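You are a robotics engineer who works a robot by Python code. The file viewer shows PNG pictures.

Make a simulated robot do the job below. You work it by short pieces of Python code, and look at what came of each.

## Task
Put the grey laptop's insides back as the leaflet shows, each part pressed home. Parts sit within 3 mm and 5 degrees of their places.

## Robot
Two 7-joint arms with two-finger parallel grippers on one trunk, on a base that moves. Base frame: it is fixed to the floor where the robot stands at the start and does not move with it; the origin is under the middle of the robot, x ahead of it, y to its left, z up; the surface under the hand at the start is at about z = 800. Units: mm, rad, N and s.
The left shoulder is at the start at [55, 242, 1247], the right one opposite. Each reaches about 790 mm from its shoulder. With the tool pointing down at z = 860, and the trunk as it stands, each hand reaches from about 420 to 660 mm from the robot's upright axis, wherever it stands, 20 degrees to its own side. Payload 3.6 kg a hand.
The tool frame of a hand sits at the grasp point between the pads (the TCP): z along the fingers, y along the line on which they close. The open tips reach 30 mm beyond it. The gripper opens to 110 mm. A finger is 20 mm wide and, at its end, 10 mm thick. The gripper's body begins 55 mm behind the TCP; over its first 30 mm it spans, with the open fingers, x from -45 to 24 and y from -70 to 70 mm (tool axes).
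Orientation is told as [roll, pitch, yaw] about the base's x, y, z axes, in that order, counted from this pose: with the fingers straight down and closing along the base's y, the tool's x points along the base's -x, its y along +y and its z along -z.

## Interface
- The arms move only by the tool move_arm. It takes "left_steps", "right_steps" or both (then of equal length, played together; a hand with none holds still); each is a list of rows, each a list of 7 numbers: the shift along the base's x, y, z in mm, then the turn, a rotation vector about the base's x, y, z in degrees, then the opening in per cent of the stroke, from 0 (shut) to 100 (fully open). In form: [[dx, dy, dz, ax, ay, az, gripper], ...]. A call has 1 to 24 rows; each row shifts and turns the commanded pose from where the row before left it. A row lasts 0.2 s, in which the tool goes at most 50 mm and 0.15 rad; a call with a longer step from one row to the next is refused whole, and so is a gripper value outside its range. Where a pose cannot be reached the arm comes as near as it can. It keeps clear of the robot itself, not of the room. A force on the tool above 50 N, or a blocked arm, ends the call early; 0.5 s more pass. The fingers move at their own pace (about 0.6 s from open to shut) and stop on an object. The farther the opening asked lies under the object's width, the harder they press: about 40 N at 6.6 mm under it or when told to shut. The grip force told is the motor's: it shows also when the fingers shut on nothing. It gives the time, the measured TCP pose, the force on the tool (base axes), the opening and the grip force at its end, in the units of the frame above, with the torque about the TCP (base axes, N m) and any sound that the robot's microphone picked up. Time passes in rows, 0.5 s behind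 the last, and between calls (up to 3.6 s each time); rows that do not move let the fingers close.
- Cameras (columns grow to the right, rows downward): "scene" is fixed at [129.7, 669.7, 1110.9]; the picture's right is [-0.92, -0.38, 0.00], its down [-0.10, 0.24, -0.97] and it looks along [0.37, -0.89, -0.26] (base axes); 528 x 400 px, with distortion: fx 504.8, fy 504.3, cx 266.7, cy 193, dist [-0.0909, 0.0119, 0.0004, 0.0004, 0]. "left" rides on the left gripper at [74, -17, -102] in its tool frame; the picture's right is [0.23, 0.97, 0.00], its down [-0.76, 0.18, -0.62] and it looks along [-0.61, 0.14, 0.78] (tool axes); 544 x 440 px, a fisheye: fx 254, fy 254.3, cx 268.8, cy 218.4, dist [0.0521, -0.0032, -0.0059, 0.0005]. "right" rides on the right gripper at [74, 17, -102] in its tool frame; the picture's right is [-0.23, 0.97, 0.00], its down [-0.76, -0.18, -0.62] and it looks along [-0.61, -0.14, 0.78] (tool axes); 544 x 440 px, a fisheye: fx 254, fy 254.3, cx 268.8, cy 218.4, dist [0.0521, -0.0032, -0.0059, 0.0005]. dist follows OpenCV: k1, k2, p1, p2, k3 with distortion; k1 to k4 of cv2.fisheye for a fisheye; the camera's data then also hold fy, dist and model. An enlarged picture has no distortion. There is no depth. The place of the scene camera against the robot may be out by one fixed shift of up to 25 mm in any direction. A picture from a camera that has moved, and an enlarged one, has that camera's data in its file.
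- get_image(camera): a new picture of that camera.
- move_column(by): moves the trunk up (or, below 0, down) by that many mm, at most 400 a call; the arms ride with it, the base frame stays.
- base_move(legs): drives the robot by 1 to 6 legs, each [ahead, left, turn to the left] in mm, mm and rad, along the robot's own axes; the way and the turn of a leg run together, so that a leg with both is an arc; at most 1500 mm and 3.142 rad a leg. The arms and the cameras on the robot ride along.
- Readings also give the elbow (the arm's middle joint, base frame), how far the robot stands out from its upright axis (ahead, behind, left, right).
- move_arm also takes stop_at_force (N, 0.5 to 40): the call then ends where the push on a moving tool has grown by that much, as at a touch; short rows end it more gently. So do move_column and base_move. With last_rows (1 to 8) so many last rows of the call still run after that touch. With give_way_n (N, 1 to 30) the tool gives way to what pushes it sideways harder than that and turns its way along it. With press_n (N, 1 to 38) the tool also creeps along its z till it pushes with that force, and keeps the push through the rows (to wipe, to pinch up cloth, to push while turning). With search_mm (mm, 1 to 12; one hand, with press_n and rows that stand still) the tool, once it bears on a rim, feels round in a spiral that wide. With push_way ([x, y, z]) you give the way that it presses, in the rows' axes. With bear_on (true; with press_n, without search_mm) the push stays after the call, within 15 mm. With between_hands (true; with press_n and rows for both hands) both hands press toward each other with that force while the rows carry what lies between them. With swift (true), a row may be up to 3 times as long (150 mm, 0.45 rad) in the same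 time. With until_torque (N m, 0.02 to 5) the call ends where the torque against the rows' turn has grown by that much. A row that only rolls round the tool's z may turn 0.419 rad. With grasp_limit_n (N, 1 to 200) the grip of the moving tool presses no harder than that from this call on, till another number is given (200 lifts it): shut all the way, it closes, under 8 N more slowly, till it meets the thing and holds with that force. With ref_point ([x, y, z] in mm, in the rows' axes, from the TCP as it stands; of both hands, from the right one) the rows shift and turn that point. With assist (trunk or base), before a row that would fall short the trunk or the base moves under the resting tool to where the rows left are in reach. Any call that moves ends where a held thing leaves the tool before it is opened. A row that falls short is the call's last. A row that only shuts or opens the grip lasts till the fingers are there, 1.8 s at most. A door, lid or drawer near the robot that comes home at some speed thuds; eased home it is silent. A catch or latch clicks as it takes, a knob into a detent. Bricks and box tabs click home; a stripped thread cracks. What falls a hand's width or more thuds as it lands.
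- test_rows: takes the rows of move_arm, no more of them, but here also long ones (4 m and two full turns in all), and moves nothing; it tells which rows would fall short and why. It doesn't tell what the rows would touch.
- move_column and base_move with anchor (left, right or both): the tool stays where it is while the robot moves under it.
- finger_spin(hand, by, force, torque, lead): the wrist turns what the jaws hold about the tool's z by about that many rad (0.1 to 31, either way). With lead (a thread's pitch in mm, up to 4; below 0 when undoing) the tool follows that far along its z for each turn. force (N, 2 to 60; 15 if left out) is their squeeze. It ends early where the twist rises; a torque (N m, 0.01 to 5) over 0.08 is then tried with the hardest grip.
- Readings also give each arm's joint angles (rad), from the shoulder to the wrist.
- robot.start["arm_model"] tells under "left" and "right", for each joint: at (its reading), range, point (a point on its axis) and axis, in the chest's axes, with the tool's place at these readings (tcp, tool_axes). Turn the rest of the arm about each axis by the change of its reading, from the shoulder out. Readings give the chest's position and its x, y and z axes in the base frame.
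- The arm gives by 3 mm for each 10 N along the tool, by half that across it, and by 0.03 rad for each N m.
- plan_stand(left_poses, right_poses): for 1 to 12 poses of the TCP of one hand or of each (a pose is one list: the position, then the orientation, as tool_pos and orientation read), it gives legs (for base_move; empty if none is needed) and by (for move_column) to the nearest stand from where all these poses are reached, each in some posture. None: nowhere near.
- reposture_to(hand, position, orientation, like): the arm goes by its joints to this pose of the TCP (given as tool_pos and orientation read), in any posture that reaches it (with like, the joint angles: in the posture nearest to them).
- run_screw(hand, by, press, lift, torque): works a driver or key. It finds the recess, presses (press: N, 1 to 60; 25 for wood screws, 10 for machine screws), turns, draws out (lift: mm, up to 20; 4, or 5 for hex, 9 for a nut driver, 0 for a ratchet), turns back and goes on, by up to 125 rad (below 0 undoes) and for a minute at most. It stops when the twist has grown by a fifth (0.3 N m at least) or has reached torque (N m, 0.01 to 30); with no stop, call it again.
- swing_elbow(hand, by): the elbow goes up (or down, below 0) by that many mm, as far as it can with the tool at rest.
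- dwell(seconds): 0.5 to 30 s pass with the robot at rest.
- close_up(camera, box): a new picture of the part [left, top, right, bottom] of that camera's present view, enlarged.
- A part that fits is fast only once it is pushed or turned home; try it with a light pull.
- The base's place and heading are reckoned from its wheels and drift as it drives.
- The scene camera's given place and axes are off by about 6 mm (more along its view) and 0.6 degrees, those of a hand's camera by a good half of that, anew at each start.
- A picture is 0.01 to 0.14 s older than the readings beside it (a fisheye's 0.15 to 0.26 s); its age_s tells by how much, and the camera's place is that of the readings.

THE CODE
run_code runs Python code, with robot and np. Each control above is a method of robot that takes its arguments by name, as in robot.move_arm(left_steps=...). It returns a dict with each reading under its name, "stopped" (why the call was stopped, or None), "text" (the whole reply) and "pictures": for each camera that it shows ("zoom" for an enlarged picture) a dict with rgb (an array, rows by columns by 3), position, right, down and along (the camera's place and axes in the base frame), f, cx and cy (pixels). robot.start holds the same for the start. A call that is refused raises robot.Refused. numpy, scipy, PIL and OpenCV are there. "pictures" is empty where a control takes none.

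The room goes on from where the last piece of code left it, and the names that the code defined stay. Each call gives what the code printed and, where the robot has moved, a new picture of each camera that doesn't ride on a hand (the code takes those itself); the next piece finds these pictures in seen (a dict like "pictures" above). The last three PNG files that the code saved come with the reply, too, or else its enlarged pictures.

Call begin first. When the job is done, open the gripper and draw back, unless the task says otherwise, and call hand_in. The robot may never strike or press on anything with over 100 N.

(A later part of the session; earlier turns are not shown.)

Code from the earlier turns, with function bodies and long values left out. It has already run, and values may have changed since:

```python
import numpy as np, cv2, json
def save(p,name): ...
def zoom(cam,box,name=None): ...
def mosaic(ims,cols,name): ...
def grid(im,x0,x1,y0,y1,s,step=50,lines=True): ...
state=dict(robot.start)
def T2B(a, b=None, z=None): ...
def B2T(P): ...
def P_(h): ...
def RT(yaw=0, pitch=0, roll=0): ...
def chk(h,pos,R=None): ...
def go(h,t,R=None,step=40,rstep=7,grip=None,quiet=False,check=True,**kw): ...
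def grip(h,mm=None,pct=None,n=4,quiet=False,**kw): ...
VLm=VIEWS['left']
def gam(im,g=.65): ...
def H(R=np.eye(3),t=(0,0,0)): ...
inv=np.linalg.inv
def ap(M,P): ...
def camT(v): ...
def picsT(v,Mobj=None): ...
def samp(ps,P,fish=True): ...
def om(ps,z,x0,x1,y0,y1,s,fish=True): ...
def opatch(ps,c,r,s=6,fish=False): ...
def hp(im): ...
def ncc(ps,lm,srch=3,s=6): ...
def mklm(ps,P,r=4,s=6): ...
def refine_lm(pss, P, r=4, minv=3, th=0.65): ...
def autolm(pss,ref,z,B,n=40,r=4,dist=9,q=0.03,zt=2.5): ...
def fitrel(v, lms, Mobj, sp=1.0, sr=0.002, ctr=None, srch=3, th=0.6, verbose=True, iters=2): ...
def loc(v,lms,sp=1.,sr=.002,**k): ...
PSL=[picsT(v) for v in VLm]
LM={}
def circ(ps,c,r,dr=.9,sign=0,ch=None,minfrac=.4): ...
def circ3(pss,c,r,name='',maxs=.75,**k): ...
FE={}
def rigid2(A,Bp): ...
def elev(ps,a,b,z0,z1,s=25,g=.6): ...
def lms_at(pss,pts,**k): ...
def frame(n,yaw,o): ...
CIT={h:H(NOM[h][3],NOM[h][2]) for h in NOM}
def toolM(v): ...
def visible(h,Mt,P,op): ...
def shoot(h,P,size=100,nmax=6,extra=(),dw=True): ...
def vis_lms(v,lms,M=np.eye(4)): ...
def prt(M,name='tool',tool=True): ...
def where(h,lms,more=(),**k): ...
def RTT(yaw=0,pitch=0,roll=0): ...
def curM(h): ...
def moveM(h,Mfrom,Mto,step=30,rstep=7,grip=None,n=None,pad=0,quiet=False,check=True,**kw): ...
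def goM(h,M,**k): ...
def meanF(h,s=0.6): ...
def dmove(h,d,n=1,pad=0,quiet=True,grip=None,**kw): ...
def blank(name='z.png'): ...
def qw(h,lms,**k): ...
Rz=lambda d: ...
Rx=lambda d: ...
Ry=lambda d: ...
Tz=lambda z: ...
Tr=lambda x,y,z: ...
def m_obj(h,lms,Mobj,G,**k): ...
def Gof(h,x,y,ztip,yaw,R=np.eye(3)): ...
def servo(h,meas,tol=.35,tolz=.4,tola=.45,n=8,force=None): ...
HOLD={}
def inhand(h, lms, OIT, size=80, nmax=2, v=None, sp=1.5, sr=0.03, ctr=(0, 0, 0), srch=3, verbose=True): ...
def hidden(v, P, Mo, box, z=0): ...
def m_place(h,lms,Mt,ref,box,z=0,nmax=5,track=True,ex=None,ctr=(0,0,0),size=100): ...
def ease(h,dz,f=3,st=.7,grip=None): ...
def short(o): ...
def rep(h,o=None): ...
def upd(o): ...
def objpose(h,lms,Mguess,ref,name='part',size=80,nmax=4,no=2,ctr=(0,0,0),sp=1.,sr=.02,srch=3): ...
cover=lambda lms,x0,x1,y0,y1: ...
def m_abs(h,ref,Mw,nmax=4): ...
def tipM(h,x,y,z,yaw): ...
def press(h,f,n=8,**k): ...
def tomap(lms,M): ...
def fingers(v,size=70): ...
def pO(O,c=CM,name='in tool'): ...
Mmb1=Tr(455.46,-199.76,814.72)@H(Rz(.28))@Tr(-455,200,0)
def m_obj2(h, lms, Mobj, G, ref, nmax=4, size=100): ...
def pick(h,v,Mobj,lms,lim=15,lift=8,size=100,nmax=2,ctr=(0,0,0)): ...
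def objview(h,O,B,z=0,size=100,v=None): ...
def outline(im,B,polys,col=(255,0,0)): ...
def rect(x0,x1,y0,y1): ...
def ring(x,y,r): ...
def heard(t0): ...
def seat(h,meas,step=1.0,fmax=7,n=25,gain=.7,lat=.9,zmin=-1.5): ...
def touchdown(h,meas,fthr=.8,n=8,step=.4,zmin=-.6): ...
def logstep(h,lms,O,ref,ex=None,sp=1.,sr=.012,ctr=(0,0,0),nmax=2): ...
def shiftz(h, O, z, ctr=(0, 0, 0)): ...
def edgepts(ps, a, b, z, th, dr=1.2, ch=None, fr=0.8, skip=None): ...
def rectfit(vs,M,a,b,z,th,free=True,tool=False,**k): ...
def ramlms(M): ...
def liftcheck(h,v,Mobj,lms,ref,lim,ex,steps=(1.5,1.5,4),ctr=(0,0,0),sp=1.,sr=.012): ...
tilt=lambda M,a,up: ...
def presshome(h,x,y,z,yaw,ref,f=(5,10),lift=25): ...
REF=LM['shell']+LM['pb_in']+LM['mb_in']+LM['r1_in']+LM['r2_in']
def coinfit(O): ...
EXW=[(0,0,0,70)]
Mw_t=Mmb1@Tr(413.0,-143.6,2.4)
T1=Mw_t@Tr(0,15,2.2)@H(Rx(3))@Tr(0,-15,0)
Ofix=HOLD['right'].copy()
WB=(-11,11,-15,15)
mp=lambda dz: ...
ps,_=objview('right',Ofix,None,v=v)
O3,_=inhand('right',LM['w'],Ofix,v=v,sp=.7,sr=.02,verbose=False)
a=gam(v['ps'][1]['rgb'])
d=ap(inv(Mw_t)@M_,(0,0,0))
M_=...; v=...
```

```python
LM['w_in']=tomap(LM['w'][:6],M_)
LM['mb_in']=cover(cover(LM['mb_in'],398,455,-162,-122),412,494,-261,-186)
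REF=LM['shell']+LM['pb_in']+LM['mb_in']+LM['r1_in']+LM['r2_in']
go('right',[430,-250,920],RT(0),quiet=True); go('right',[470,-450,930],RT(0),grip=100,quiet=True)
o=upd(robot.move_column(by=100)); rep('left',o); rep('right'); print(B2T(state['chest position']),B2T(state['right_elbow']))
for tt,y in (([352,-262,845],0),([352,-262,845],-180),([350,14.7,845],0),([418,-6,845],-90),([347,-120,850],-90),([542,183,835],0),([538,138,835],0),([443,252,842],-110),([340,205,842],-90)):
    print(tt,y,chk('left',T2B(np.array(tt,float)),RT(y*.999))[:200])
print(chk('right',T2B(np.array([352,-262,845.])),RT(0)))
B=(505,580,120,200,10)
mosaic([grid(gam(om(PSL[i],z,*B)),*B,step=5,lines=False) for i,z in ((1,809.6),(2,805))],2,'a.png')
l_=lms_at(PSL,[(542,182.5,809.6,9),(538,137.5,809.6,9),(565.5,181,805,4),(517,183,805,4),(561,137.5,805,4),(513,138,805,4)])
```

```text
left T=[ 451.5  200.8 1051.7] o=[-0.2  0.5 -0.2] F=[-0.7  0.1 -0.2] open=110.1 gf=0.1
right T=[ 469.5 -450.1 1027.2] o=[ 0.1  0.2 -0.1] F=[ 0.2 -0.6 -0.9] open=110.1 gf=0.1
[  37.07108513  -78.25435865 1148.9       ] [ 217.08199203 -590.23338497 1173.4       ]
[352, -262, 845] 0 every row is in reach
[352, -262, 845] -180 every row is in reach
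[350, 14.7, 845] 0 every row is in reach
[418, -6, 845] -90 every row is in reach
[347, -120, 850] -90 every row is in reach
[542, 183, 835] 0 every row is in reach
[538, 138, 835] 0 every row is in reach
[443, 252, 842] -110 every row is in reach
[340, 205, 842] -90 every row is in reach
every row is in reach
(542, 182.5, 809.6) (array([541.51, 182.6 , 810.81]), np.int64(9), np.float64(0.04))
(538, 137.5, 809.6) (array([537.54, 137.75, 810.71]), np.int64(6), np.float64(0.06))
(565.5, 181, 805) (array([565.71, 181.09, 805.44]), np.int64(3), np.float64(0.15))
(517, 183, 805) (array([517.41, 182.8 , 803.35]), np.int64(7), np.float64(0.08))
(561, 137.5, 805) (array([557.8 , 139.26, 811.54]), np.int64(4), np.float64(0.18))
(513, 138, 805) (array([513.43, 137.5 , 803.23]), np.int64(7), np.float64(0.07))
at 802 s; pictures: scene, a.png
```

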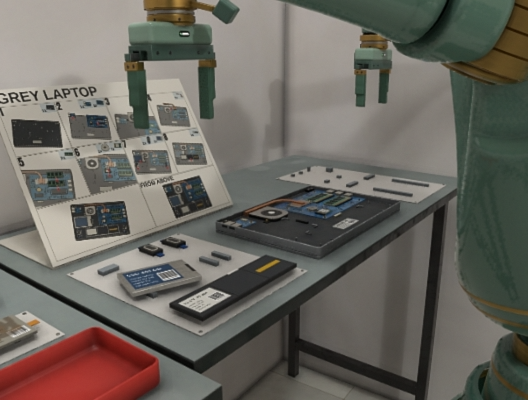

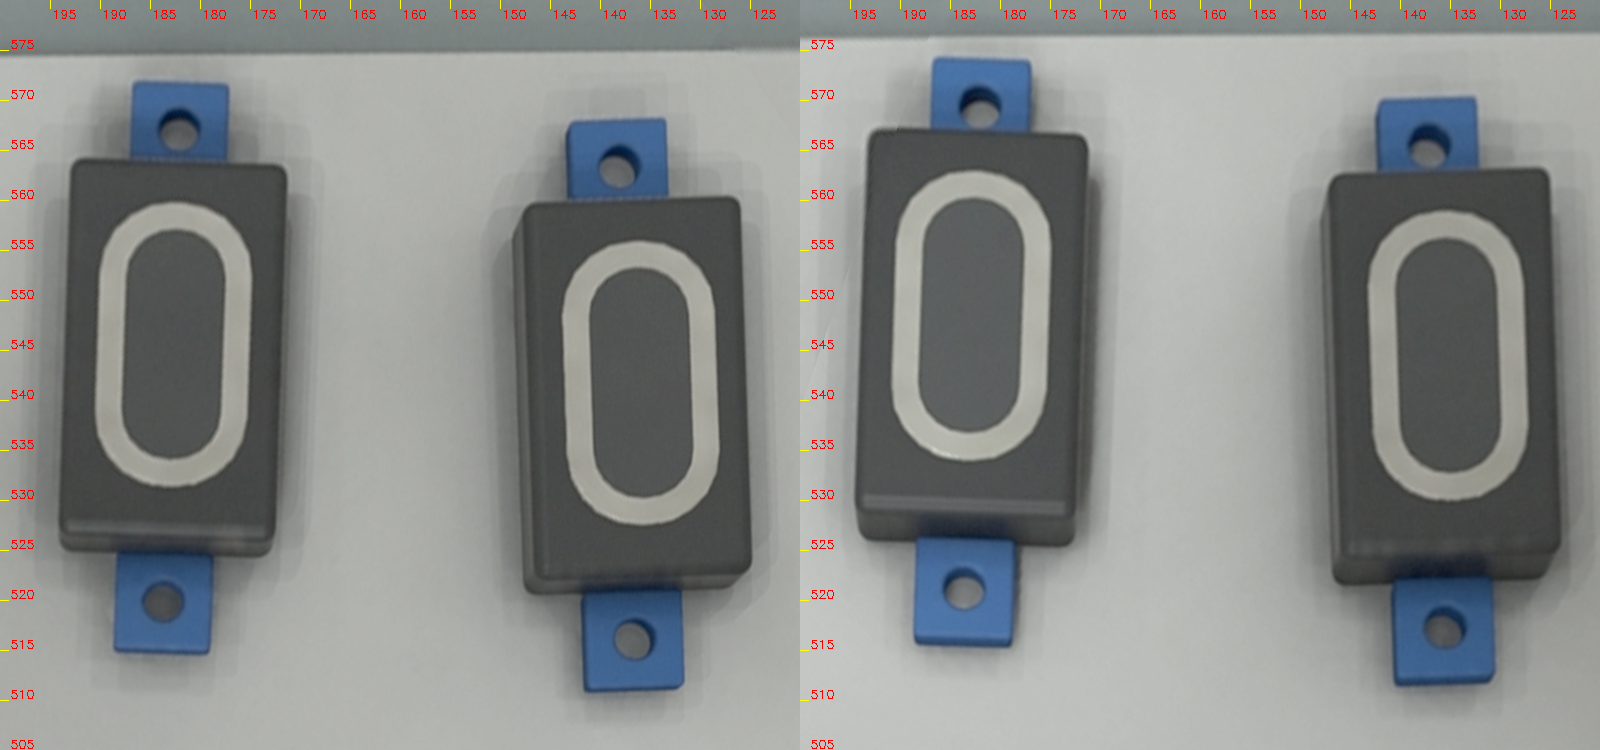

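```python
def stadium(L,r,n=24):
    P=[];N=[]
    for s in(1,-1):
        for a in np.linspace(-np.pi/2,np.pi/2,n)[1:-1]: N.append((s*np.cos(a),np.sin(a))); P.append((s*L+r*N[-1][0],r*N[-1][1]))
        for x in np.linspace(-L,L,n): P.append((x,s*r)); N.append((0,s))
    return np.array(P),np.array(N,float)
def contfit(vs,M,P,N,sign,z=0,dr=1.2,tool=False,fitz=False,verbose=True):
    for it in range(3):
        A=[];b=[]; d=dr if it==0 else .5
        for v in vs:
            if tool: v=dict(v); v['M']=CIT[v['h']]
            ps=picsT(v,M); c=ps[0]['position']; t=np.arange(-d-.4,d+.4,.03)
            Q=np.zeros((len(P),len(t),3)); Q[...,:2]=P[:,None]+t[None,:,None]*N[:,None]; Q[...,2]=z
            im=samp(ps,Q,False).astype(np.float32).mean(-1); bad=(im==0).any(1)
            g=cv2.GaussianBlur(im,(0,1),sigmaX=3,sigmaY=0.01) if False else cv2.GaussianBlur(im,(25,1),3)
            gr=np.gradient(g,axis=1)*np.array(sign).reshape(-1,1); gr[:,:13]=0; gr[:,-13:]=0; k=gr.argmax(1); st=gr.max(1)
            for i in np.nonzero(~bad&(st>.4*np.percentile(st,75)))[0]:
                sl=(P[i]-c[:2])/(c[2]-z)
                A.append([N[i,0],N[i,1],-N[i,0]*P[i,1]+N[i,1]*P[i,0],N[i]@sl*fitz,np.array(sign).reshape(-1)[i if np.size(sign)>1 else 0]]); b.append(t[k[i]])
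        A=np.array(A);b=np.array(b); w=np.ones(len(b))
        for sc in(.5,.25,.12,.12):
            x=np.linalg.lstsq(A*w[:,None],b*w,rcond=1e-6)[0]; r=A@x-b; w=1/(1+(r/sc)**2)
        M=M@H(Rz(np.degrees(x[2])),(x[0],x[1],x[3]))
    if verbose: print('  cont n=%d med %.3f grow %.2f'%(len(b),np.median(abs(r)),x[4]))
    return M
Po,No=stadium(6.55,7.6); Pi,Ni=stadium(6.55,5.0)
SP=(np.vstack([Po,Pi]),np.vstack([No,Ni]),np.r_[-np.ones(len(Po)),np.ones(len(Pi))])
vsl=[VLm[i] for i in (0,1,2,5,6,8,9)]
Ms1=contfit(vsl,H(Rz(-1.8),(545,182.7,810.75)),*SP,fitz=True); prt(Ms1,'s1',False)
Ms2=contfit(vsl,H(Rz(1.9),(541,136.6,810.75)),*SP,fitz=True); prt(Ms2,'s2',False)
B=(-31,31,-14,14,10); ims=[]
for M in (Ms1,Ms2):
    ps=picsT(VLm[1],M); ims+=[outline(gam(om(ps,0,*B)),B,[rect(-19,19,-10.8,10.8),Po[np.argsort(np.arctan2(Po[:,1],Po[:,0]))]]),outline(gam(om(ps,-6,*B)),B,[ring(24.1,0,2.1),ring(-24.1,0,2.1)])]
mosaic(ims,4,'a.png')
```

```text
cont n=1288 med 0.033 grow 0.00
  s1 [545.02 182.73 810.9 ] [ 0.    0.   -1.94]
  cont n=983 med 0.055 grow 0.00
  s2 [541.14 136.24 810.94] [0.   0.   1.88]
at 802 s; pictures: a.png
```

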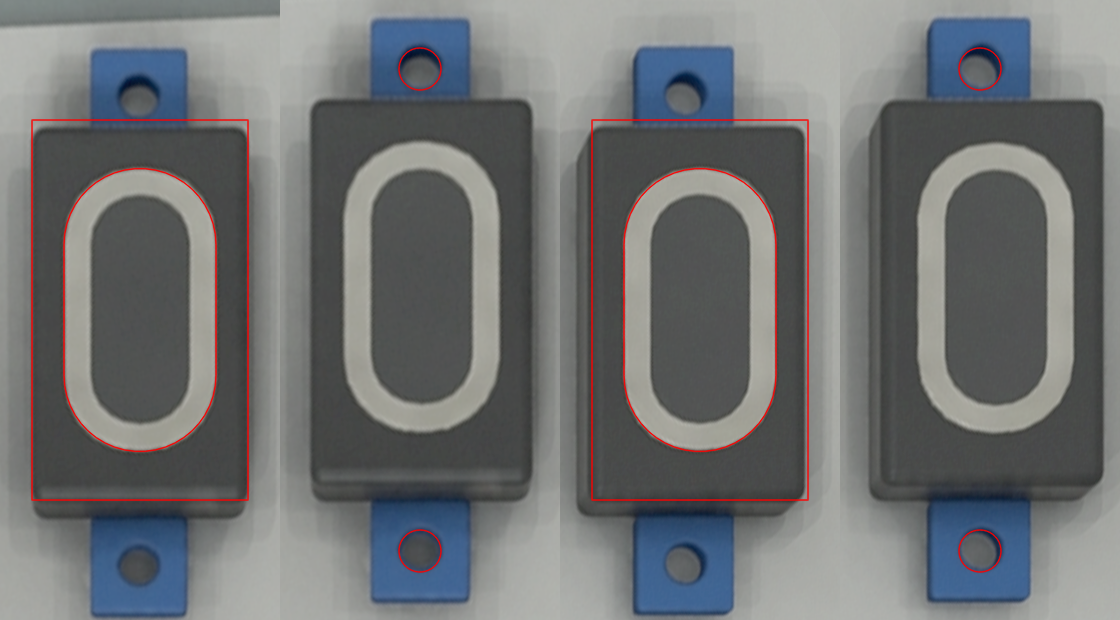

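```python
def spklms(M):
    PP=[picsT(v,M) for v in vsl]
    return [o for o in (refine_lm(PP,p[:3],p[3]) for p in [(10,0,0,6),(-10,0,0,6),(11,5,0,3.5),(11,-5,0,3.5),(-11,5,0,3.5),(-11,-5,0,3.5),(-25,0,-6,5.5)]) if o]
LM['s1']=spklms(Ms1); LM['s2']=spklms(Ms2); print([np.round(l['P'],1) for l in LM['s1']+LM['s2']])
LM['matL']=lms_at(PSL,[(570,310,803.5,4),(571,90,803.5,4),(307,308,803.5,4),(308,88,803.5,4)])
RL=LM['ssd']+LM['bat']+LM['matL']
Gs=Gof('left',0,0,-5.6,0)
def spkfit(O,h='left'):
    v=shoot(h,[],nmax=0,extra=[list(ap(curM(h)@O,(-5,0,0)))+[85]])
    O=contfit([v],O,*SP,tool=True,verbose=False); pO(O,(0,0,0)); return O,v
def getspk(Ms,lms,other):
    goM('left',Tz(45)@Ms@Gs,grip=29/1.1)
    v=servo('left',m_obj2('left',lms,Ms,Tz(9)@Gs,RL+other),tol=.7,tolz=.9)
    v=servo('left',m_obj2('left',lms,Ms,Gs,RL+other),tol=.6,tolz=.6,force=3); print(len(v['last'][0]))
    O=inv(toolM(v))@Ms; pO(O,(0,0,0),'before')
    grip('left',pct=0,n=9,grasp_limit_n=25); O,v=spkfit(O)
    for s in (1.5,2,5):
        dmove('left',[0,0,s],n=2,quiet=False); O,v=spkfit(O)
    upd(robot.dwell(seconds=3)); O,v=spkfit(O); rep('left'); HOLD['left']=O
    assert state['left_grasp_force']>10
    ps,_=objview('left',O,None,v=v); B=(-31,20,-16,16,12)
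    mosaic([gam(v['ps'][1]['rgb']),outline(gam(om(ps,0,*B)),B,[Po[np.argsort(np.arctan2(Po[:,1],Po[:,0]))]]),outline(gam(om(ps,-6,*B)),B,[ring(-24.1,0,2.1)])],3,'a.png')
go('left',[500,190,930],RT(0),quiet=True)
getspk(Ms1,LM['s1'],tomap(LM['s2'],Ms2))
```

```text
[array([9.9, 0. , 0.1]), array([-10. ,   0.1,  -0.1]), array([10.9,  5. ,  0.1]), array([10.9, -5. ,  0. ]), array([-11. ,   5.1,  -0.1]), array([-10.9,  -5. ,  -0.1]), array([-24.8,   0. ,  -6.8]), array([ 9.9,  0.1, -0. ]), array([-10.1,  -0. ,  -0.2]), array([10.9,  5. , -0.1]), array([10.9, -4.9, -0. ]), array([-11.1,   5. ,   0. ]), array([-11.2,  -5. ,  -0.1]), array([-24.8,  -0.3,  -7.2])]
(570, 310, 803.5) (array([570.46, 310.68, 803.07]), np.int64(6), np.float64(0.09))
(571, 90, 803.5) None
(307, 308, 803.5) None
(308, 88, 803.5) None
left T=[544.5 181.8 881.7] o=[ 0.1  0.2 -2. ] F=[-0.3  0.4 -1. ] open=74.2 gf=0.0
  err [ -0.45   0.1  -37.38] [0.   0.15 0.09] F [ 0.3 -0.4  0.4]
  err [-0.57  0.2  -0.97] [-0.02  0.06  0.09] F [ 0.   0.2 -0.1]
  err [-0.47 -0.66 -0.33] [-0.04  0.05  0.07] F [-0.3  0.   0.1]
  err [-0.05  0.39  0.5 ] [0.01 0.04 0.07] F [ 0.1  0.1 -0.3]
  err [-0.07  0.35 -8.54] [0.01 0.05 0.07] F [ 0.  -0.  -0.2]
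  err [-0.41 -0.34 -0.12] [-0.06  0.06  0.06] F [-0.1  0.  -0.1]
36
  before [ 0.42 -0.38 23.67] [179.94  -0.06 179.94]
left T=[546.  182.7 835.4] o=[ 0.1  0.1 -2. ] F=[ 0.2 -0.7 -0.3] open=20.6 gf=23.4
  in tool [ 0.55 -0.19 23.67] [179.94  -0.06 179.89]
left T=[545.9 182.1 836.8] o=[ 0.1  0.1 -2. ] F=[-0.1  0.4  0.2] open=20.6 gf=23.3
  in tool [ 0.53 -0.16 23.67] [179.94  -0.06 179.9 ]
left T=[546.4 183.3 838.1] o=[ 0.1  0.1 -2. ] F=[ 0.6 -0.   0.6] open=20.6 gf=23.4
  in tool [ 0.55 -0.2  23.67] [179.94  -0.06 179.88]
left T=[545.8 181.9 843. ] o=[ 0.1 -0.1 -2. ] F=[ 0.1 -0.1  0.6] open=20.6 gf=23.7
  in tool [ 0.55 -0.19 23.67] [179.94  -0.06 179.89]
  in tool [ 0.55 -0.19 23.67] [179.94  -0.06 179.88]
left T=[545.8 182.  842.9] o=[ 0.1  0.1 -2. ] F=[ 0.4 -0.9  0.6] open=20.6 gf=23.5
at 822 s; pictures: scene, a.png
```

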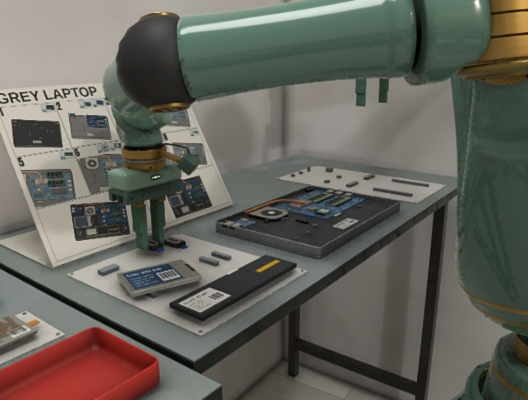

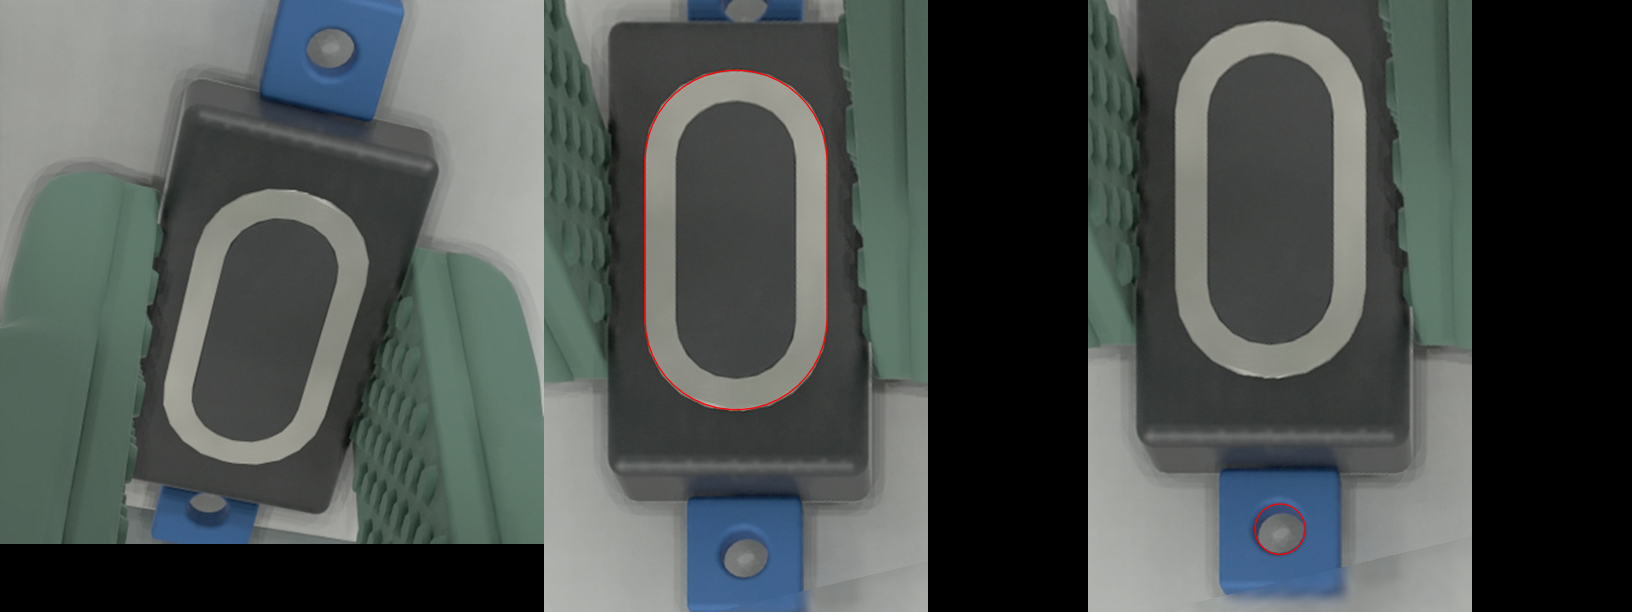

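```python
Ms_t={'L':rigid2([(24.1,0,0),(-24.1,0,0)],[FE['sl1'],FE['sl2']]),'R':rigid2([(24.1,0,0),(-24.1,0,0)],[FE['sr1'],FE['sr2']])}
Ms_t['L'][2,3]=819.8; Ms_t['R'][2,3]=820.1
SB=(-29,29,-11,11)
def putspk(Mt,lms):
    O=HOLD['left']
    goM('left',Tz(26)@Mt@inv(O),step=22)
    mp=lambda dz:m_place('left',lms,Tz(dz)@Mt,REF,SB,ex=[(-10,0,-3,90)],track=False,nmax=4)
    v=servo('left',mp(13),tol=.5,tolz=.9); print(len(v['last'][0]),np.round(np.median(v['last'][1]),2))
    O2,_=spkfit(O); HOLD['left']=O2
    v=seat('left',mp(7.5),step=2,fmax=1.5,zmin=0.8,n=8)
    v=seat('left',mp(0),step=1,fmax=5,lat=.6)
    prt(v['obj'],'part',False); prt(Mt,'goal',False)
    mosaic([gam(v['ps'][i]['rgb']) for i in (0,1)],2,'a.png')
dmove('left',[0,0,28],n=3)
putspk(Ms_t['L'],LM['s1'])
```

```text
yaw 0.35 res [[0.02, 0.0], [-0.02, -0.0]]
yaw 0.34 res [[0.07, 0.0], [-0.07, -0.0]]
left T=[350.2  16.7 867. ] o=[ 0.  -0.1  0.2] F=[ 0.3  1.1 -0.1] open=20.6 gf=23.1
  err [ -1.96  -1.81 -10.45] [ 0.11 -0.07  0.21] F [ 0.1  0.1 -0.4]
  err [ 0.71  0.33 -0.25] [ 0.07 -0.03  0.22] F [-0.2  0.5 -0.1]
  err [ 0.69  0.31 -0.27] [ 0.07 -0.03  0.22] F [-0.1  0.  -0.2]
  err [-0.62 -0.2   0.17] [ 0.05 -0.04 -0.28] F [-0.2  0.2 -0.5]
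  err [-0.61 -0.2   0.17] [ 0.04 -0.04 -0.28] F [ 0.3 -0.4 -0.4]
  err [0.63 0.18 0.56] [ 0.06 -0.06  0.22] F [-0.1 -0.1 -0.3]
  err [-0.38  0.32 -0.63] [ 0.04 -0.08  0.22] F [ 0.1 -0.3 -0.4]
53 0.08
  in tool [ 0.53 -0.18 23.67] [179.94  -0.06 179.9 ]
  d [-0.38  0.3  -6.09] [ 0.05 -0.08  0.24] F [ 0.2 -0.1  0.1] gf 23.3
  d [ 0.12  0.38 -3.36] [ 0.03 -0.05  0.23] F [ 0.2 -0.4 -0.2] gf 23.6
  d [ 0.21 -0.26 -1.61] [ 0.08 -0.08  0.22] F [-0.  -0.4  0.2] gf 22.9
  d [-0.19 -0.18 -0.3 ] [ 0.04 -0.06  0.23] F [ 0.1 -0.3  0.3] gf 23.3
  d [-0.23 -0.2  -7.84] [ 0.04 -0.06  0.23] F [ 0.2  0.1 -0.2] gf 23.4
  d [ 0.12  0.54 -6.29] [ 0.04 -0.06  0.23] F [ 0.2 -0.2 -0.2] gf 23.6
  d [ 0.32 -0.19 -5.79] [ 0.04 -0.07  0.23] F [ 0.2 -0.3  0. ] gf 23.3
  d [-0.19  0.02 -4.18] [ 0.04 -0.03  0.22] F [ 0.2 -0.1 -0.2] gf 23.9
  d [-0.43  0.22 -3.32] [ 0.   -0.05  0.2 ] F [-0.3  0.3  0. ] gf 23.3
  d [ 0.14 -0.36 -2.22] [ 0.12 -0.03  0.22] F [ 0.5 -0.1  0.2] gf 23.0
  d [ 0.24  0.19 -0.95] [0.01 0.02 0.22] F [ 1.  -0.4 -0.2] gf 23.2
  d [-0.18  0.19 -0.52] [-0.02 -0.03  0.22] F [-0.   0.2  0. ] gf 23.4
  d [-0.34  0.3   0.64] [ 0.08 -0.05  0.22] F [-0.   0.4 -0.2] gf 22.7
  d [0.18 0.26 0.69] [ 0.09 -0.    0.22] F [ 1.5 -0.1  1.5] gf 23.0
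  d [0.12 0.16 1.05] [0.22 0.02 0.22] F [ 1.2 -1.1  4.5] gf 23.0
  d [ 0.12 -0.04  0.73] [ 0.09 -0.05  0.24] F [-0.4  1.   7.4] gf 23.1
  part [349.78  14.68 819.07] [-0.09  0.05  0.11]
  goal [349.92  14.68 819.8 ] [0.   0.   0.35]
at 848 s; pictures: scene, a.png
```

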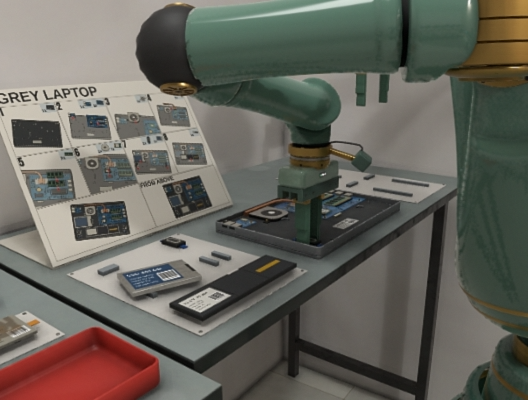

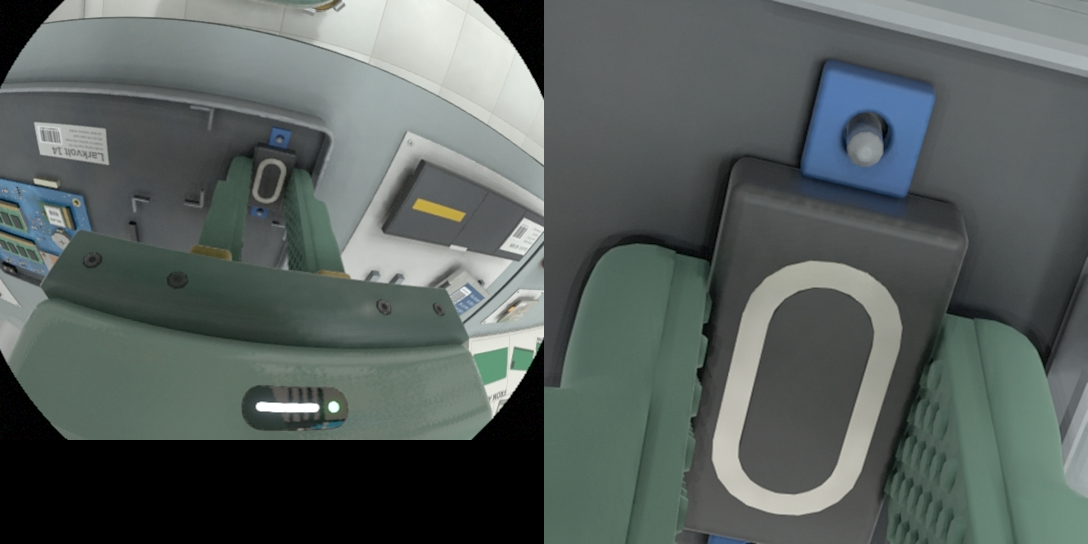

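```python
dmove('left',[0,0,1.5]); grip('left',25,n=3)
dmove('left',[0,0,14],n=4,quiet=False)
M_,v=objpose('left',LM['s1'],Ms_t['L'],REF,size=85,no=1,nmax=4,sr=.005); M2=contfit([v],M_,*SP); prt(M2,'speaker',False)
a=gam(v['ps'][1]['rgb'])
p=ap(Ms_t['L'],(0,0,-.3)); presshome('left',*p,0,REF,f=(6,12,18))
grip('left',40,quiet=True)
M_,v=objpose('left',LM['s1'],Ms_t['L'],REF,size=85,no=1,nmax=4,sr=.005); M2=contfit([v],M_,*SP); prt(M2,'speaker',False)
mosaic([a,gam(v['ps'][1]['rgb'])],2,'a.png')
```

```text
left T=[349.2  16.4 843.9] o=[-0.   0.1  0.2] F=[ 0.2  0.4 -0.1] open=25.3 gf=0.0
left T=[350.2  15.6 856.6] o=[ 0.3 -0.3  0.2] F=[-0.7 -0.5  0.5] open=25.3 gf=0.0
  fit n=49/53 med=0.08 dx= [-0.85  2.27  0.06] drot(deg) [ 0.15 -0.13  0.12]
  fit n=6/6 med=0.03 dx= [-0.4  -0.23 -0.  ] drot(deg) [-0.03  0.02  0.01]
  part [349.52  14.45 819.8 ] [-0.03  0.02  0.36]
  cont n=184 med 0.026 grow 0.02
  speaker [349.55  14.42 819.8 ] [-0.03  0.02  0.35]
  err [-0.07  1.87 -3.94] [-0.23  0.22 -0.22] F [-0.3 -0.1 -0.6]
  err [ 0.07 -0.87  0.17] [-0.25  0.23 -0.23] F [-0.1 -0.2 -0.4]
  err [-0.56 -0.1   0.02] [ 0.08 -0.2  -0.22] F [-0.1 -0.   0.3]
left T=[350.3  16.8 849.4] o=[0.  0.2 0.2] F=[-0.2  0.6  0.6] open=0.0 gf=28.0 STOP:stopped in row 8 (left hand): the force on the tool changed by as much as was asked; the commanded pose now li
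left T=[350.   16.9 849.4] o=[0.  0.1 0.3] F=[-1.6  0.2  5.9] open=0.0 gf=27.9
  F [-0.6  0.8  5.2]
left T=[350.1  16.9 849.4] o=[-0.   0.1  0.3] F=[ 0.4  3.3 12.3] open=0.0 gf=28.2
  F [-0.1  3.2 13. ]
left T=[350.   16.8 849.4] o=[0.  0.2 0.3] F=[-2.5  1.5 17.2] open=0.0 gf=28.1
  F [-1.9  2.7 18.2]
  tip z 819.69 heard []
  fit n=52/60 med=0.10 dx= [-0.7   2.23 -0.23] drot(deg) [ 0.07 -0.12  0.08]
  fit n=6/6 med=0.01 dx= [ 0.03 -0.15 -0.08] drot(deg) [-0.01  0.03 -0.03]
  part [349.95  14.53 819.72] [-0.01  0.03  0.32]
  cont n=184 med 0.026 grow 0.02
  speaker [349.98  14.51 819.72] [-0.01  0.03  0.34]
at 869 s; pictures: scene, a.png
```

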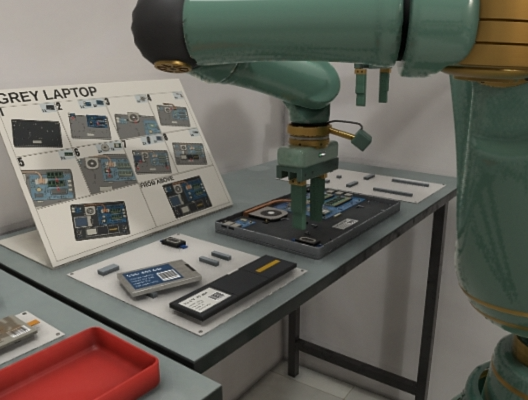

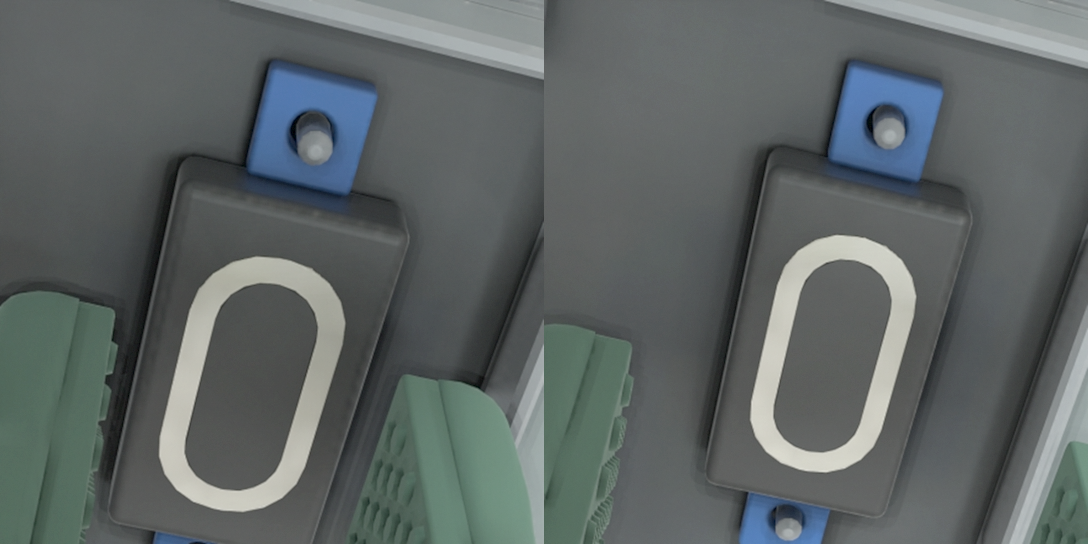

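```python
Mg=Ms_t['L'].copy()
grip('left',25.5,n=3,quiet=True)
v=servo('left',m_abs('left',REF,Mg@Gof('left',0,0.2,4,0)),tol=.5,tolz=1)
v=servo('left',m_abs('left',REF,Mg@Gof('left',0,0.2,-5,0)),tol=.6,tolz=.7,force=3)
O=inv(toolM(v))@Mg
grip('left',pct=0,n=9,grasp_limit_n=25)
for i in range(6):
    f=meanF('left',1); O,v=spkfit(O); v=qw('left',REF,nmax=3); print(np.round(f,2),np.round(toolM(v)[:3,3],2))
    if f[2]<-2 or toolM(v)[2,3]>846.5: break
    dmove('left',[0,0,.7])
blank()
```

```text
err [ -0.07  -0.08 -22.19] [ 0.12 -0.34  0.11] F [ 0.1 -0.   0. ]
  err [-1.52  0.53 -0.38] [ 0.05 -0.25  0.11] F [0.2 0.6 0.1]
  err [ 0.69 -0.16  0.54] [-0.23  0.08  0.11] F [ 0.7 -0.1  0.3]
  err [ 0.47 -0.54 -0.42] [0.12 0.39 0.12] F [-0.1  0.2  0.1]
  err [ 0.47 -0.55 -0.37] [0.13 0.38 0.11] F [-0.3  0.3 -0.4]
  err [0.44 0.21 0.08] [ 0.05 -0.35  0.13] F [-0.1  0.3 -0.4]
  err [ 0.41  0.23 -8.9 ] [ 0.05 -0.37  0.12] F [-0.2 -0.1 -0.3]
  err [-0.71  0.88 -0.06] [-0.3   0.01 -0.41] F [ 0.6 -0.1  0.2]
  err [-0.25 -0.    0.28] [0.12 0.27 0.13] F [-0.  -0.5 -0. ]
left T=[348.4  16.2 845.1] o=[-0.1 -0.2  0.3] F=[ 1.5 -0.1 -0.1] open=21.2 gf=22.1
  in tool [ 0.62 -0.26 23.87] [-179.88   -0.27  179.9 ]
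[ 0.7  -0.15  0.28] [349.89  15.03 843.96]
  in tool [ 0.62 -0.26 23.87] [-179.88   -0.27  179.91]
[ 0.09 -0.09 -0.18] [350.37  14.95 844.45]
  in tool [ 0.63 -0.26 23.87] [-179.88   -0.27  179.91]
[ 1.38 -0.44  0.01] [350.57  19.2  843.94]
  in tool [ 0.63 -0.26 23.87] [-179.88   -0.27  179.9 ]
[ 1.82 -0.27 -0.17] [350.95  19.61 844.33]
  in tool [ 0.65 -0.29 23.86] [-179.88   -0.27  179.92]
[ 0.56 -0.36 -0.36] [349.92  15.46 846.13]
  in tool [ 0.65 -0.31 23.87] [-179.88   -0.27  179.91]
[ 0.53 -2.31 -0.57] [349.89  15.55 846.49]
at 896 s; pictures: scene, z.png
```

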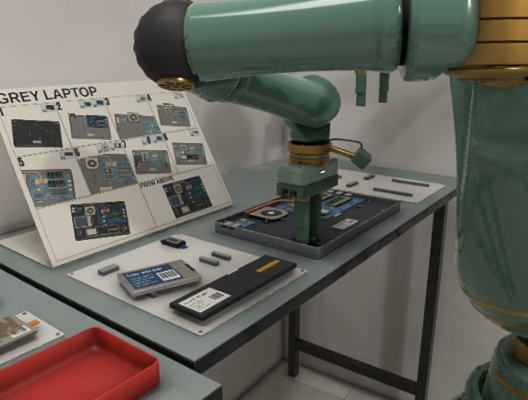

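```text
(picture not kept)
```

```python
dmove('left',[0,-.5,0]); dmove('left',[0,0,6],n=6); dmove('left',[0,0,22],n=3,quiet=False)
O,v=spkfit(O); HOLD['left']=O
REF=cover(REF,318,380,5,25)
print(B2T(P_('right')))
putspk(Ms_t['R'],LM['s1'])
```

```text
left T=[347.9  16.5 875.4] o=[-0.1 -0.2  0.3] F=[-0.6  0.7  0.3] open=21.2 gf=21.5
  in tool [ 0.66 -0.29 23.86] [-179.88   -0.27  179.92]
[ 467.84978085 -449.38891014 1028.4       ]
left T=[ 353.1 -261.7  870.1] o=[-0.2 -0.2  0.3] F=[-0.4  0.5 -0.6] open=21.2 gf=22.2
  WEAK localisation 1
  err [ -1.26  -0.56 -15.27] [-0.04 -0.04  0.07] F [-0.  -0.1 -0.1]
  err [-1.27  3.95  0.79] [0.02 0.14 0.07] F [ 0.2  0.4 -0.2]
  err [ 0.34 -0.26 -0.04] [0.07 0.11 0.03] F [-0.2  0.1  0. ]
19 0.04
  in tool [ 0.62 -0.25 23.87] [-179.88   -0.27  179.91]
  d [ 0.42 -0.24 -5.53] [0.07 0.1  0.04] F [-0.  0. -0.] gf 22.0
  WEAK localisation 0
  d [ 0.2  -3.33 -2.5 ] [-0.02 -0.07 -0.04] F [-0.3  0.1 -0.2] gf 22.0
  d [-0.03  2.26 -2.68] [0.06 0.05 0.06] F [-0.1  0.2 -0.5] gf 22.5
  d [-0.12  0.79 -2.86] [0.04 0.08 0.08] F [ 0.2 -0.1 -0.2] gf 22.4
  d [-0.75 -0.3  -1.1 ] [0.06 0.02 0.04] F [ 0.3 -0.1 -0.2] gf 22.2
  WEAK localisation 1
  d [ 0.1  -4.25  0.84] [-0.16 -0.04 -0.05] F [-0.1  0.2 -0.1] gf 22.1
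  WEAK localisation 1
  d [ 0.1  -4.24 -6.75] [-0.16 -0.04 -0.05] F [ 0.1 -0.  -0.4] gf 22.7
  WEAK localisation 1
  d [ 0.45 -0.36 -7.67] [-0.18 -0.11  0.01] F [ 0.1 -0.  -0.2] gf 22.7
  WEAK localisation 1
  d [ 0.66 -0.28 -7.55] [-0.02 -0.03 -0.02] F [ 0.1 -0.2  1.2] gf 22.0
  WEAK localisation 1
  d [-0.01  0.03 -7.56] [-0.04 -0.03 -0.04] F [-0.2  0.2  1.6] gf 21.9
  WEAK localisation 1
  d [-0.16 -0.52 -6.74] [-0.16  0.05 -0.02] F [0.2 0.1 1.3] gf 22.0
  WEAK localisation 1
  d [-0.25 -0.4  -6.71] [-0.18  0.05 -0.02] F [-0.9  1.2  6.8] gf 22.0
  part [ 352.   -261.47  826.81] [ 0.18 -0.05  0.36]
  goal [ 351.73 -261.94  820.1 ] [0.   0.   0.34]
at 917 s; pictures: scene, a.png
```

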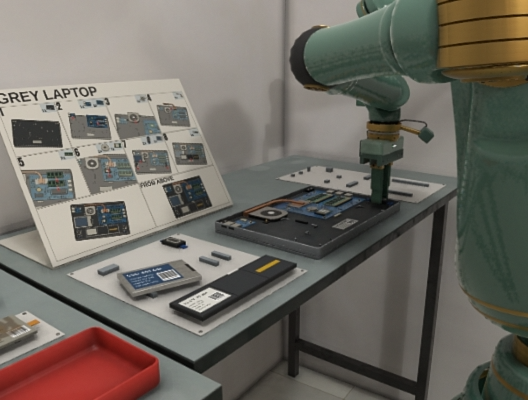

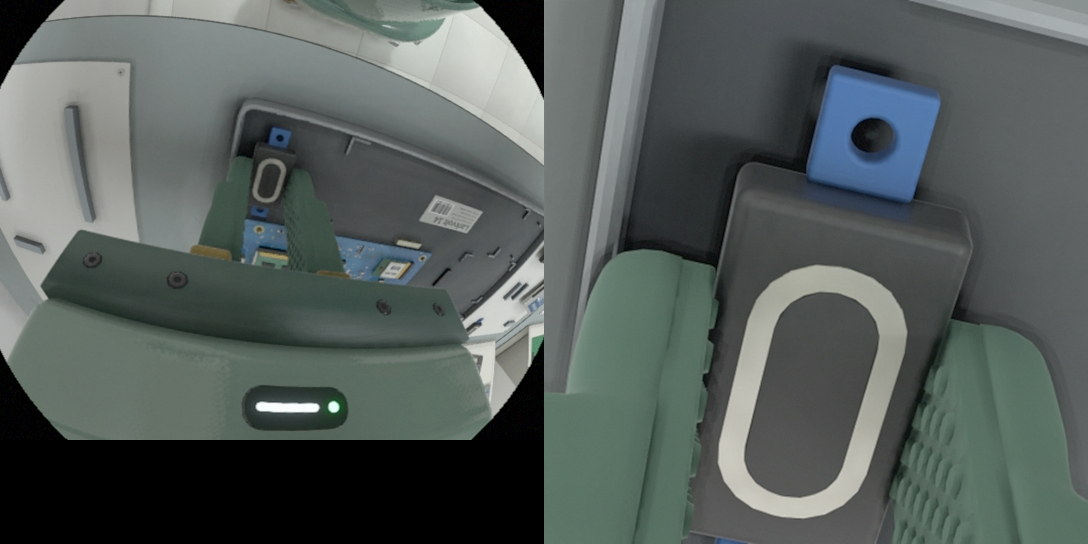

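```python
dmove('left',[0,0,8],n=3,quiet=False)
v=shoot('left',[l['P'] for l in REF],nmax=5); M0=camT(v).copy()
loc(v,vis_lms(v,REF),sp=3,srch=7); print(np.round(v['last'][0]),np.round(v['last'][1],2)); print('offset',camT(v)[:3,3]-M0[:3,3]); print(state['robot x, y, heading'])
# is it the laptop or the robot? look with the right hand at both mat and laptop
w=shoot('right',[l['P'] for l in LM['matR']+REF],nmax=8); M0=camT(w).copy()
for nm,lms in (('mat',LM['matR'][:4]),('laptop',REF)):
    w.pop('M',None); print(nm); loc(w,vis_lms(w,lms),sp=3,srch=7)
save(w['ps'][0],'a.png')
```

```text
left T=[ 352.7 -262.3  855.5] o=[-0.1 -0.3  0.1] F=[-0.5  0.2  0.2] open=21.2 gf=21.9
  fit n=20/22 med=0.07 dx= [-1.48  1.79  0.65] drot(deg) [ 0.06 -0.09  0.01]
[[ 383. -133.  816.]
 [ 383. -155.  816.]
 [ 383.  -67.  815.]
 [ 455.   35.  815.]
 [ 357.  -96.  812.]
 [ 357. -125.  812.]
 [ 358. -113.  812.]
 [ 352. -139.  812.]
 [ 361.  -87.  812.]
 [ 340. -145.  812.]
 [ 362. -145.  812.]
 [ 358. -105.  812.]
 [ 343. -133.  812.]
 [ 349. -113.  812.]
 [ 346.  -91.  812.]
 [ 345. -101.  812.]
 [ 398. -118.  815.]
 [ 397. -262.  815.]
 [ 404. -258.  815.]
 [ 397. -172.  815.]
 [ 413. -118.  815.]
 [ 419. -255.  817.]] [0.13 0.11 0.1  0.22 0.05 0.03 0.01 0.07 0.07 0.07 0.04 0.03 0.06 0.01 0.07 0.02 0.29 0.06 0.02 0.2  0.29 0.12]
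offset [ 1.47808695 -1.79419972 -0.65176193]
[-49.2, -68.4, -0.25]
mat
  fit n=3/3 med=0.04 dx= [ 0.22 -0.87  0.75] drot(deg) [0.02 0.09 0.01]
laptop
  fit n=116/127 med=0.08 dx= [-1.31  1.41  0.97] drot(deg) [-0.07  0.03  0.  ]
at 919 s; pictures: scene, a.png
```

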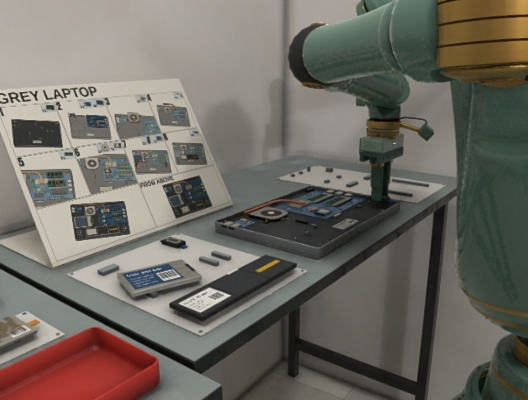

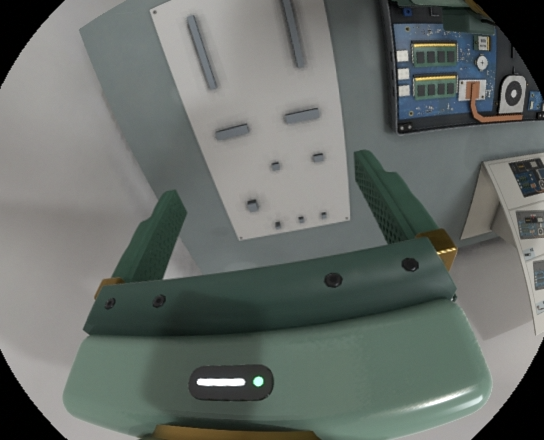

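```python
def loc(v,lms,sp=2.,sr=.002,srch=6,**k):
    M=fitrel(v,lms,np.eye(4),sp,sr,srch=srch,**k)
    if M is not None: v['M']=inv(M)@camT(v)
    if M is None or (v['last'][1]<.3).sum()<3: raise Exception('weak localisation')
    return True
Mt=Ms_t['R']; lms=LM['s1']; HOLD['left'],_=spkfit(O)
mp=lambda dz:m_place('left',lms,Tz(dz)@Mt,REF,SB,ex=[(-10,0,-3,90)],track=False,nmax=4)
v=servo('left',mp(10),tol=.5,tolz=.9); print(len(v['last'][0]),np.round(np.median(v['last'][1]),2))
v=seat('left',mp(0),step=1,fmax=5,lat=.6,n=30)
prt(v['obj'],'part',False); prt(Mt,'goal',False)
mosaic([gam(v['ps'][i]['rgb']) for i in (0,1)],2,'a.png')
```

```text
in tool [ 0.62 -0.27 23.87] [-179.88   -0.27  179.9 ]
  err [-0.62  2.9  -1.31] [0.06 0.   0.03] F [ 0.2 -0.2 -0.2]
  err [ 0.16  0.85 -0.16] [0.04 0.04 0.03] F [-0.4 -0.1 -0.2]
  err [ 0.17  0.13 -0.52] [0.05 0.09 0.02] F [-0.4  0.2 -0.1]
18 0.03
  d [  0.26   0.21 -10.5 ] [0.05 0.08 0.02] F [ 0.  -0.3 -0.4] gf 21.9
  d [ 0.49 -0.22 -8.93] [0.02 0.01 0.05] F [ 0.1 -0.2 -0.3] gf 23.4
  d [-0.21  0.41 -8.35] [0.03 0.02 0.04] F [-0.3  0.  -0.1] gf 21.8
  d [-0.82  0.46 -7.54] [0.   0.02 0.  ] F [ 0.2  0.3 -0.2] gf 21.9
  d [-0.08 -0.3  -7.67] [ 0.13 -0.13 -0.01] F [-0.   0.2 -0.4] gf 22.2
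  d [-0.18  0.19 -5.79] [0.   0.02 0.04] F [-0.2 -0.3 -0.1] gf 21.9
  d [ 0.57  0.1  -5.18] [ 0.01 -0.    0.01] F [ 0.   0.1 -0.1] gf 21.9
  d [ 0.17 -0.2  -3.91] [-0.05 -0.08  0.01] F [-0.  -0.3  0.3] gf 22.3
  d [-0.2  -0.48 -2.8 ] [ 0.03 -0.03  0.  ] F [ 0.2 -0.3  0. ] gf 22.5
  d [ 0.19  0.43 -2.37] [ 0.01 -0.08  0.01] F [ 0.1  0.3 -0.1] gf 22.1
  d [ 0.24 -0.46 -1.38] [ 0.   -0.01 -0.  ] F [ 0.4 -0.6  0.2] gf 22.2
  d [-0.03  0.05 -0.21] [0.03 0.02 0.02] F [0.1 0.3 0.1] gf 21.9
  d [-0.41  0.02  0.03] [-0.01  0.01 -0.01] F [-0.5  0.7  1.5] gf 22.1
  d [-0.36  0.47  0.04] [-0.01  0.02 -0.02] F [0.1 1.5 4. ] gf 22.2
  d [-0.34  0.38  0.04] [ 0.11  0.02 -0.02] F [ 0.6 -1.1  6.3] gf 22.5
  part [ 352.09 -262.36  820.06] [-0.11 -0.02  0.36]
  goal [ 351.73 -261.94  820.1 ] [0.   0.   0.34]
at 936 s; pictures: scene, a.png
```

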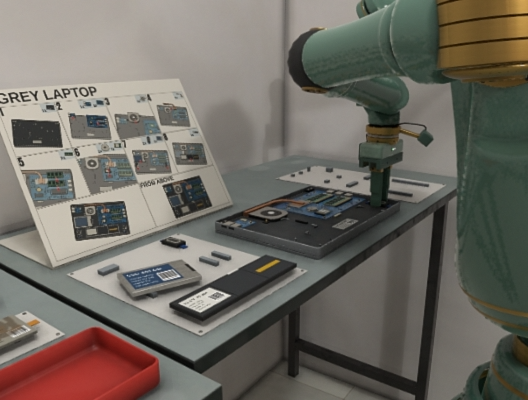

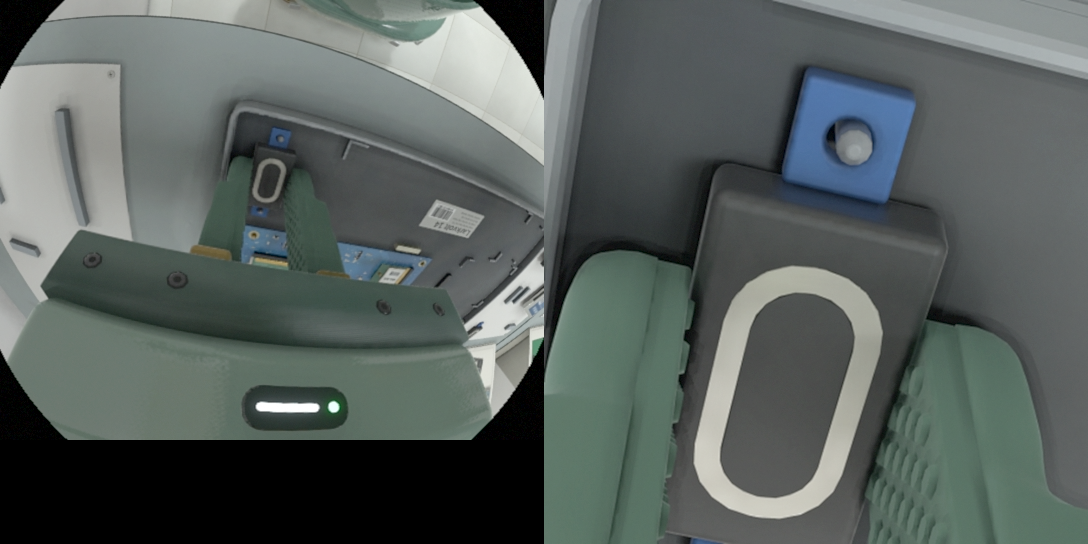

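```python
dmove('left',[-.2,.3,1.5]); grip('left',25,n=3)
dmove('left',[0,0,14],n=4,quiet=False)
p=ap(Ms_t['R'],(0,0,-.2)); presshome('left',*p,0,REF,f=(8,16,25))
grip('left',40,quiet=True)
M_,v=objpose('left',LM['s1'],Ms_t['R'],REF,size=85,no=1,nmax=4,sr=.005); M2=contfit([v],M_,*SP); prt(M2,'speaker',False)
go('left',[400,-100,950],RT(0),grip=100,quiet=True); go('left',[500,60,1000],RT(0,-25),quiet=True); go('left',[560,60,1010],RT(0,-50))
full=robot.get_image(camera='left')['pictures']['left']; save(full,'a.png'); blank()
```

```text
left T=[ 351.5 -259.1  842.1] o=[-0.2 -0.2  0.3] F=[-0.6  0.5 -0.5] open=25.0 gf=0.1
left T=[ 351.1 -258.6  856.1] o=[-0.2 -0.2  0.3] F=[0.1 0.  0.3] open=25.0 gf=0.0
  err [ 0.34 -0.65 -4.62] [ 0.2   0.22 -0.25] F [ 0.1 -0.3 -0.1]
  err [ 0.1  -0.22 -0.21] [ 0.24  0.22 -0.23] F [-0.2  0.   0.4]
left T=[ 351.4 -260.1  848.1] o=[ 0.1 -0.1  0.4] F=[-0.4  0.1  2.3] open=0.1 gf=31.2 STOP:stopped in row 6 (left hand): the force on the tool changed by as much as was asked; the commanded pose now li
left T=[ 351.5 -260.2  848.1] o=[0.1 0.1 0.4] F=[ 0.   1.1 10.1] open=0.1 gf=31.0
  F [-0.4  1.9  9.3]
left T=[ 351.5 -260.2  848.1] o=[ 0.1 -0.1  0.4] F=[-0.9  2.1 16.1] open=0.1 gf=30.6
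  F [-0.7  2.  16.6]
left T=[ 351.4 -260.2  848. ] o=[-0.1 -0.1  0.4] F=[ 0.1  3.6 26.6] open=0.1 gf=30.9
  F [-0.6  3.3 26.9]
  tip z 820.17 heard []
  fit n=34/36 med=0.06 dx= [-0.96  2.69 -0.01] drot(deg) [ 0.05 -0.02 -0.01]
  fit n=6/6 med=0.02 dx= [0.34 0.09 0.02] drot(deg) [ 0.01  0.02 -0.06]
  part [ 352.08 -261.85  820.12] [0.01 0.02 0.28]
  cont n=184 med 0.036 grow 0.02
  speaker [ 352.11 -261.88  820.12] [0.01 0.02 0.34]
left T=[ 560.3   58.4 1011.9] o=[ -0.5 -50.    0.5] F=[ 0.6 -0.2 -0.6] open=109.9 gf=0.0
at 958 s; pictures: scene, a.png, z.png
```

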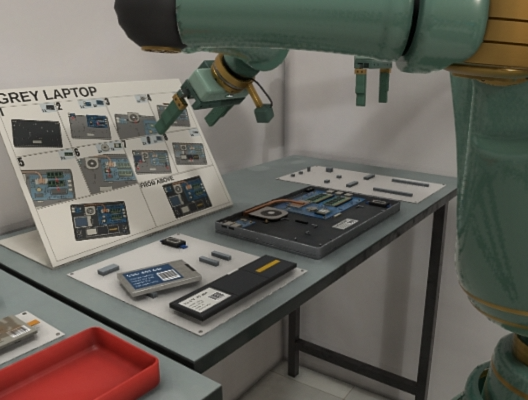

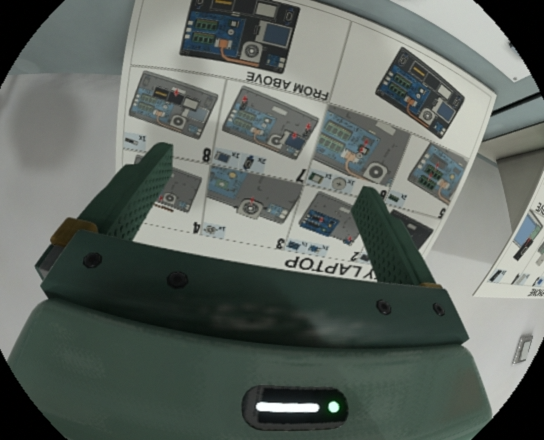

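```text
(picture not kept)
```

```python
ims=[zoom('left',b)['rgb'][::-1,::-1] for b in ([210,75,325,190],[120,60,225,165],[175,0,300,100],[215,135,285,185],[370,40,475,145],[310,100,415,205])]
mosaic([gam(i,.8) for i in ims],3,'a.png')
```

```text
at 958 s; pictures: a.png
```

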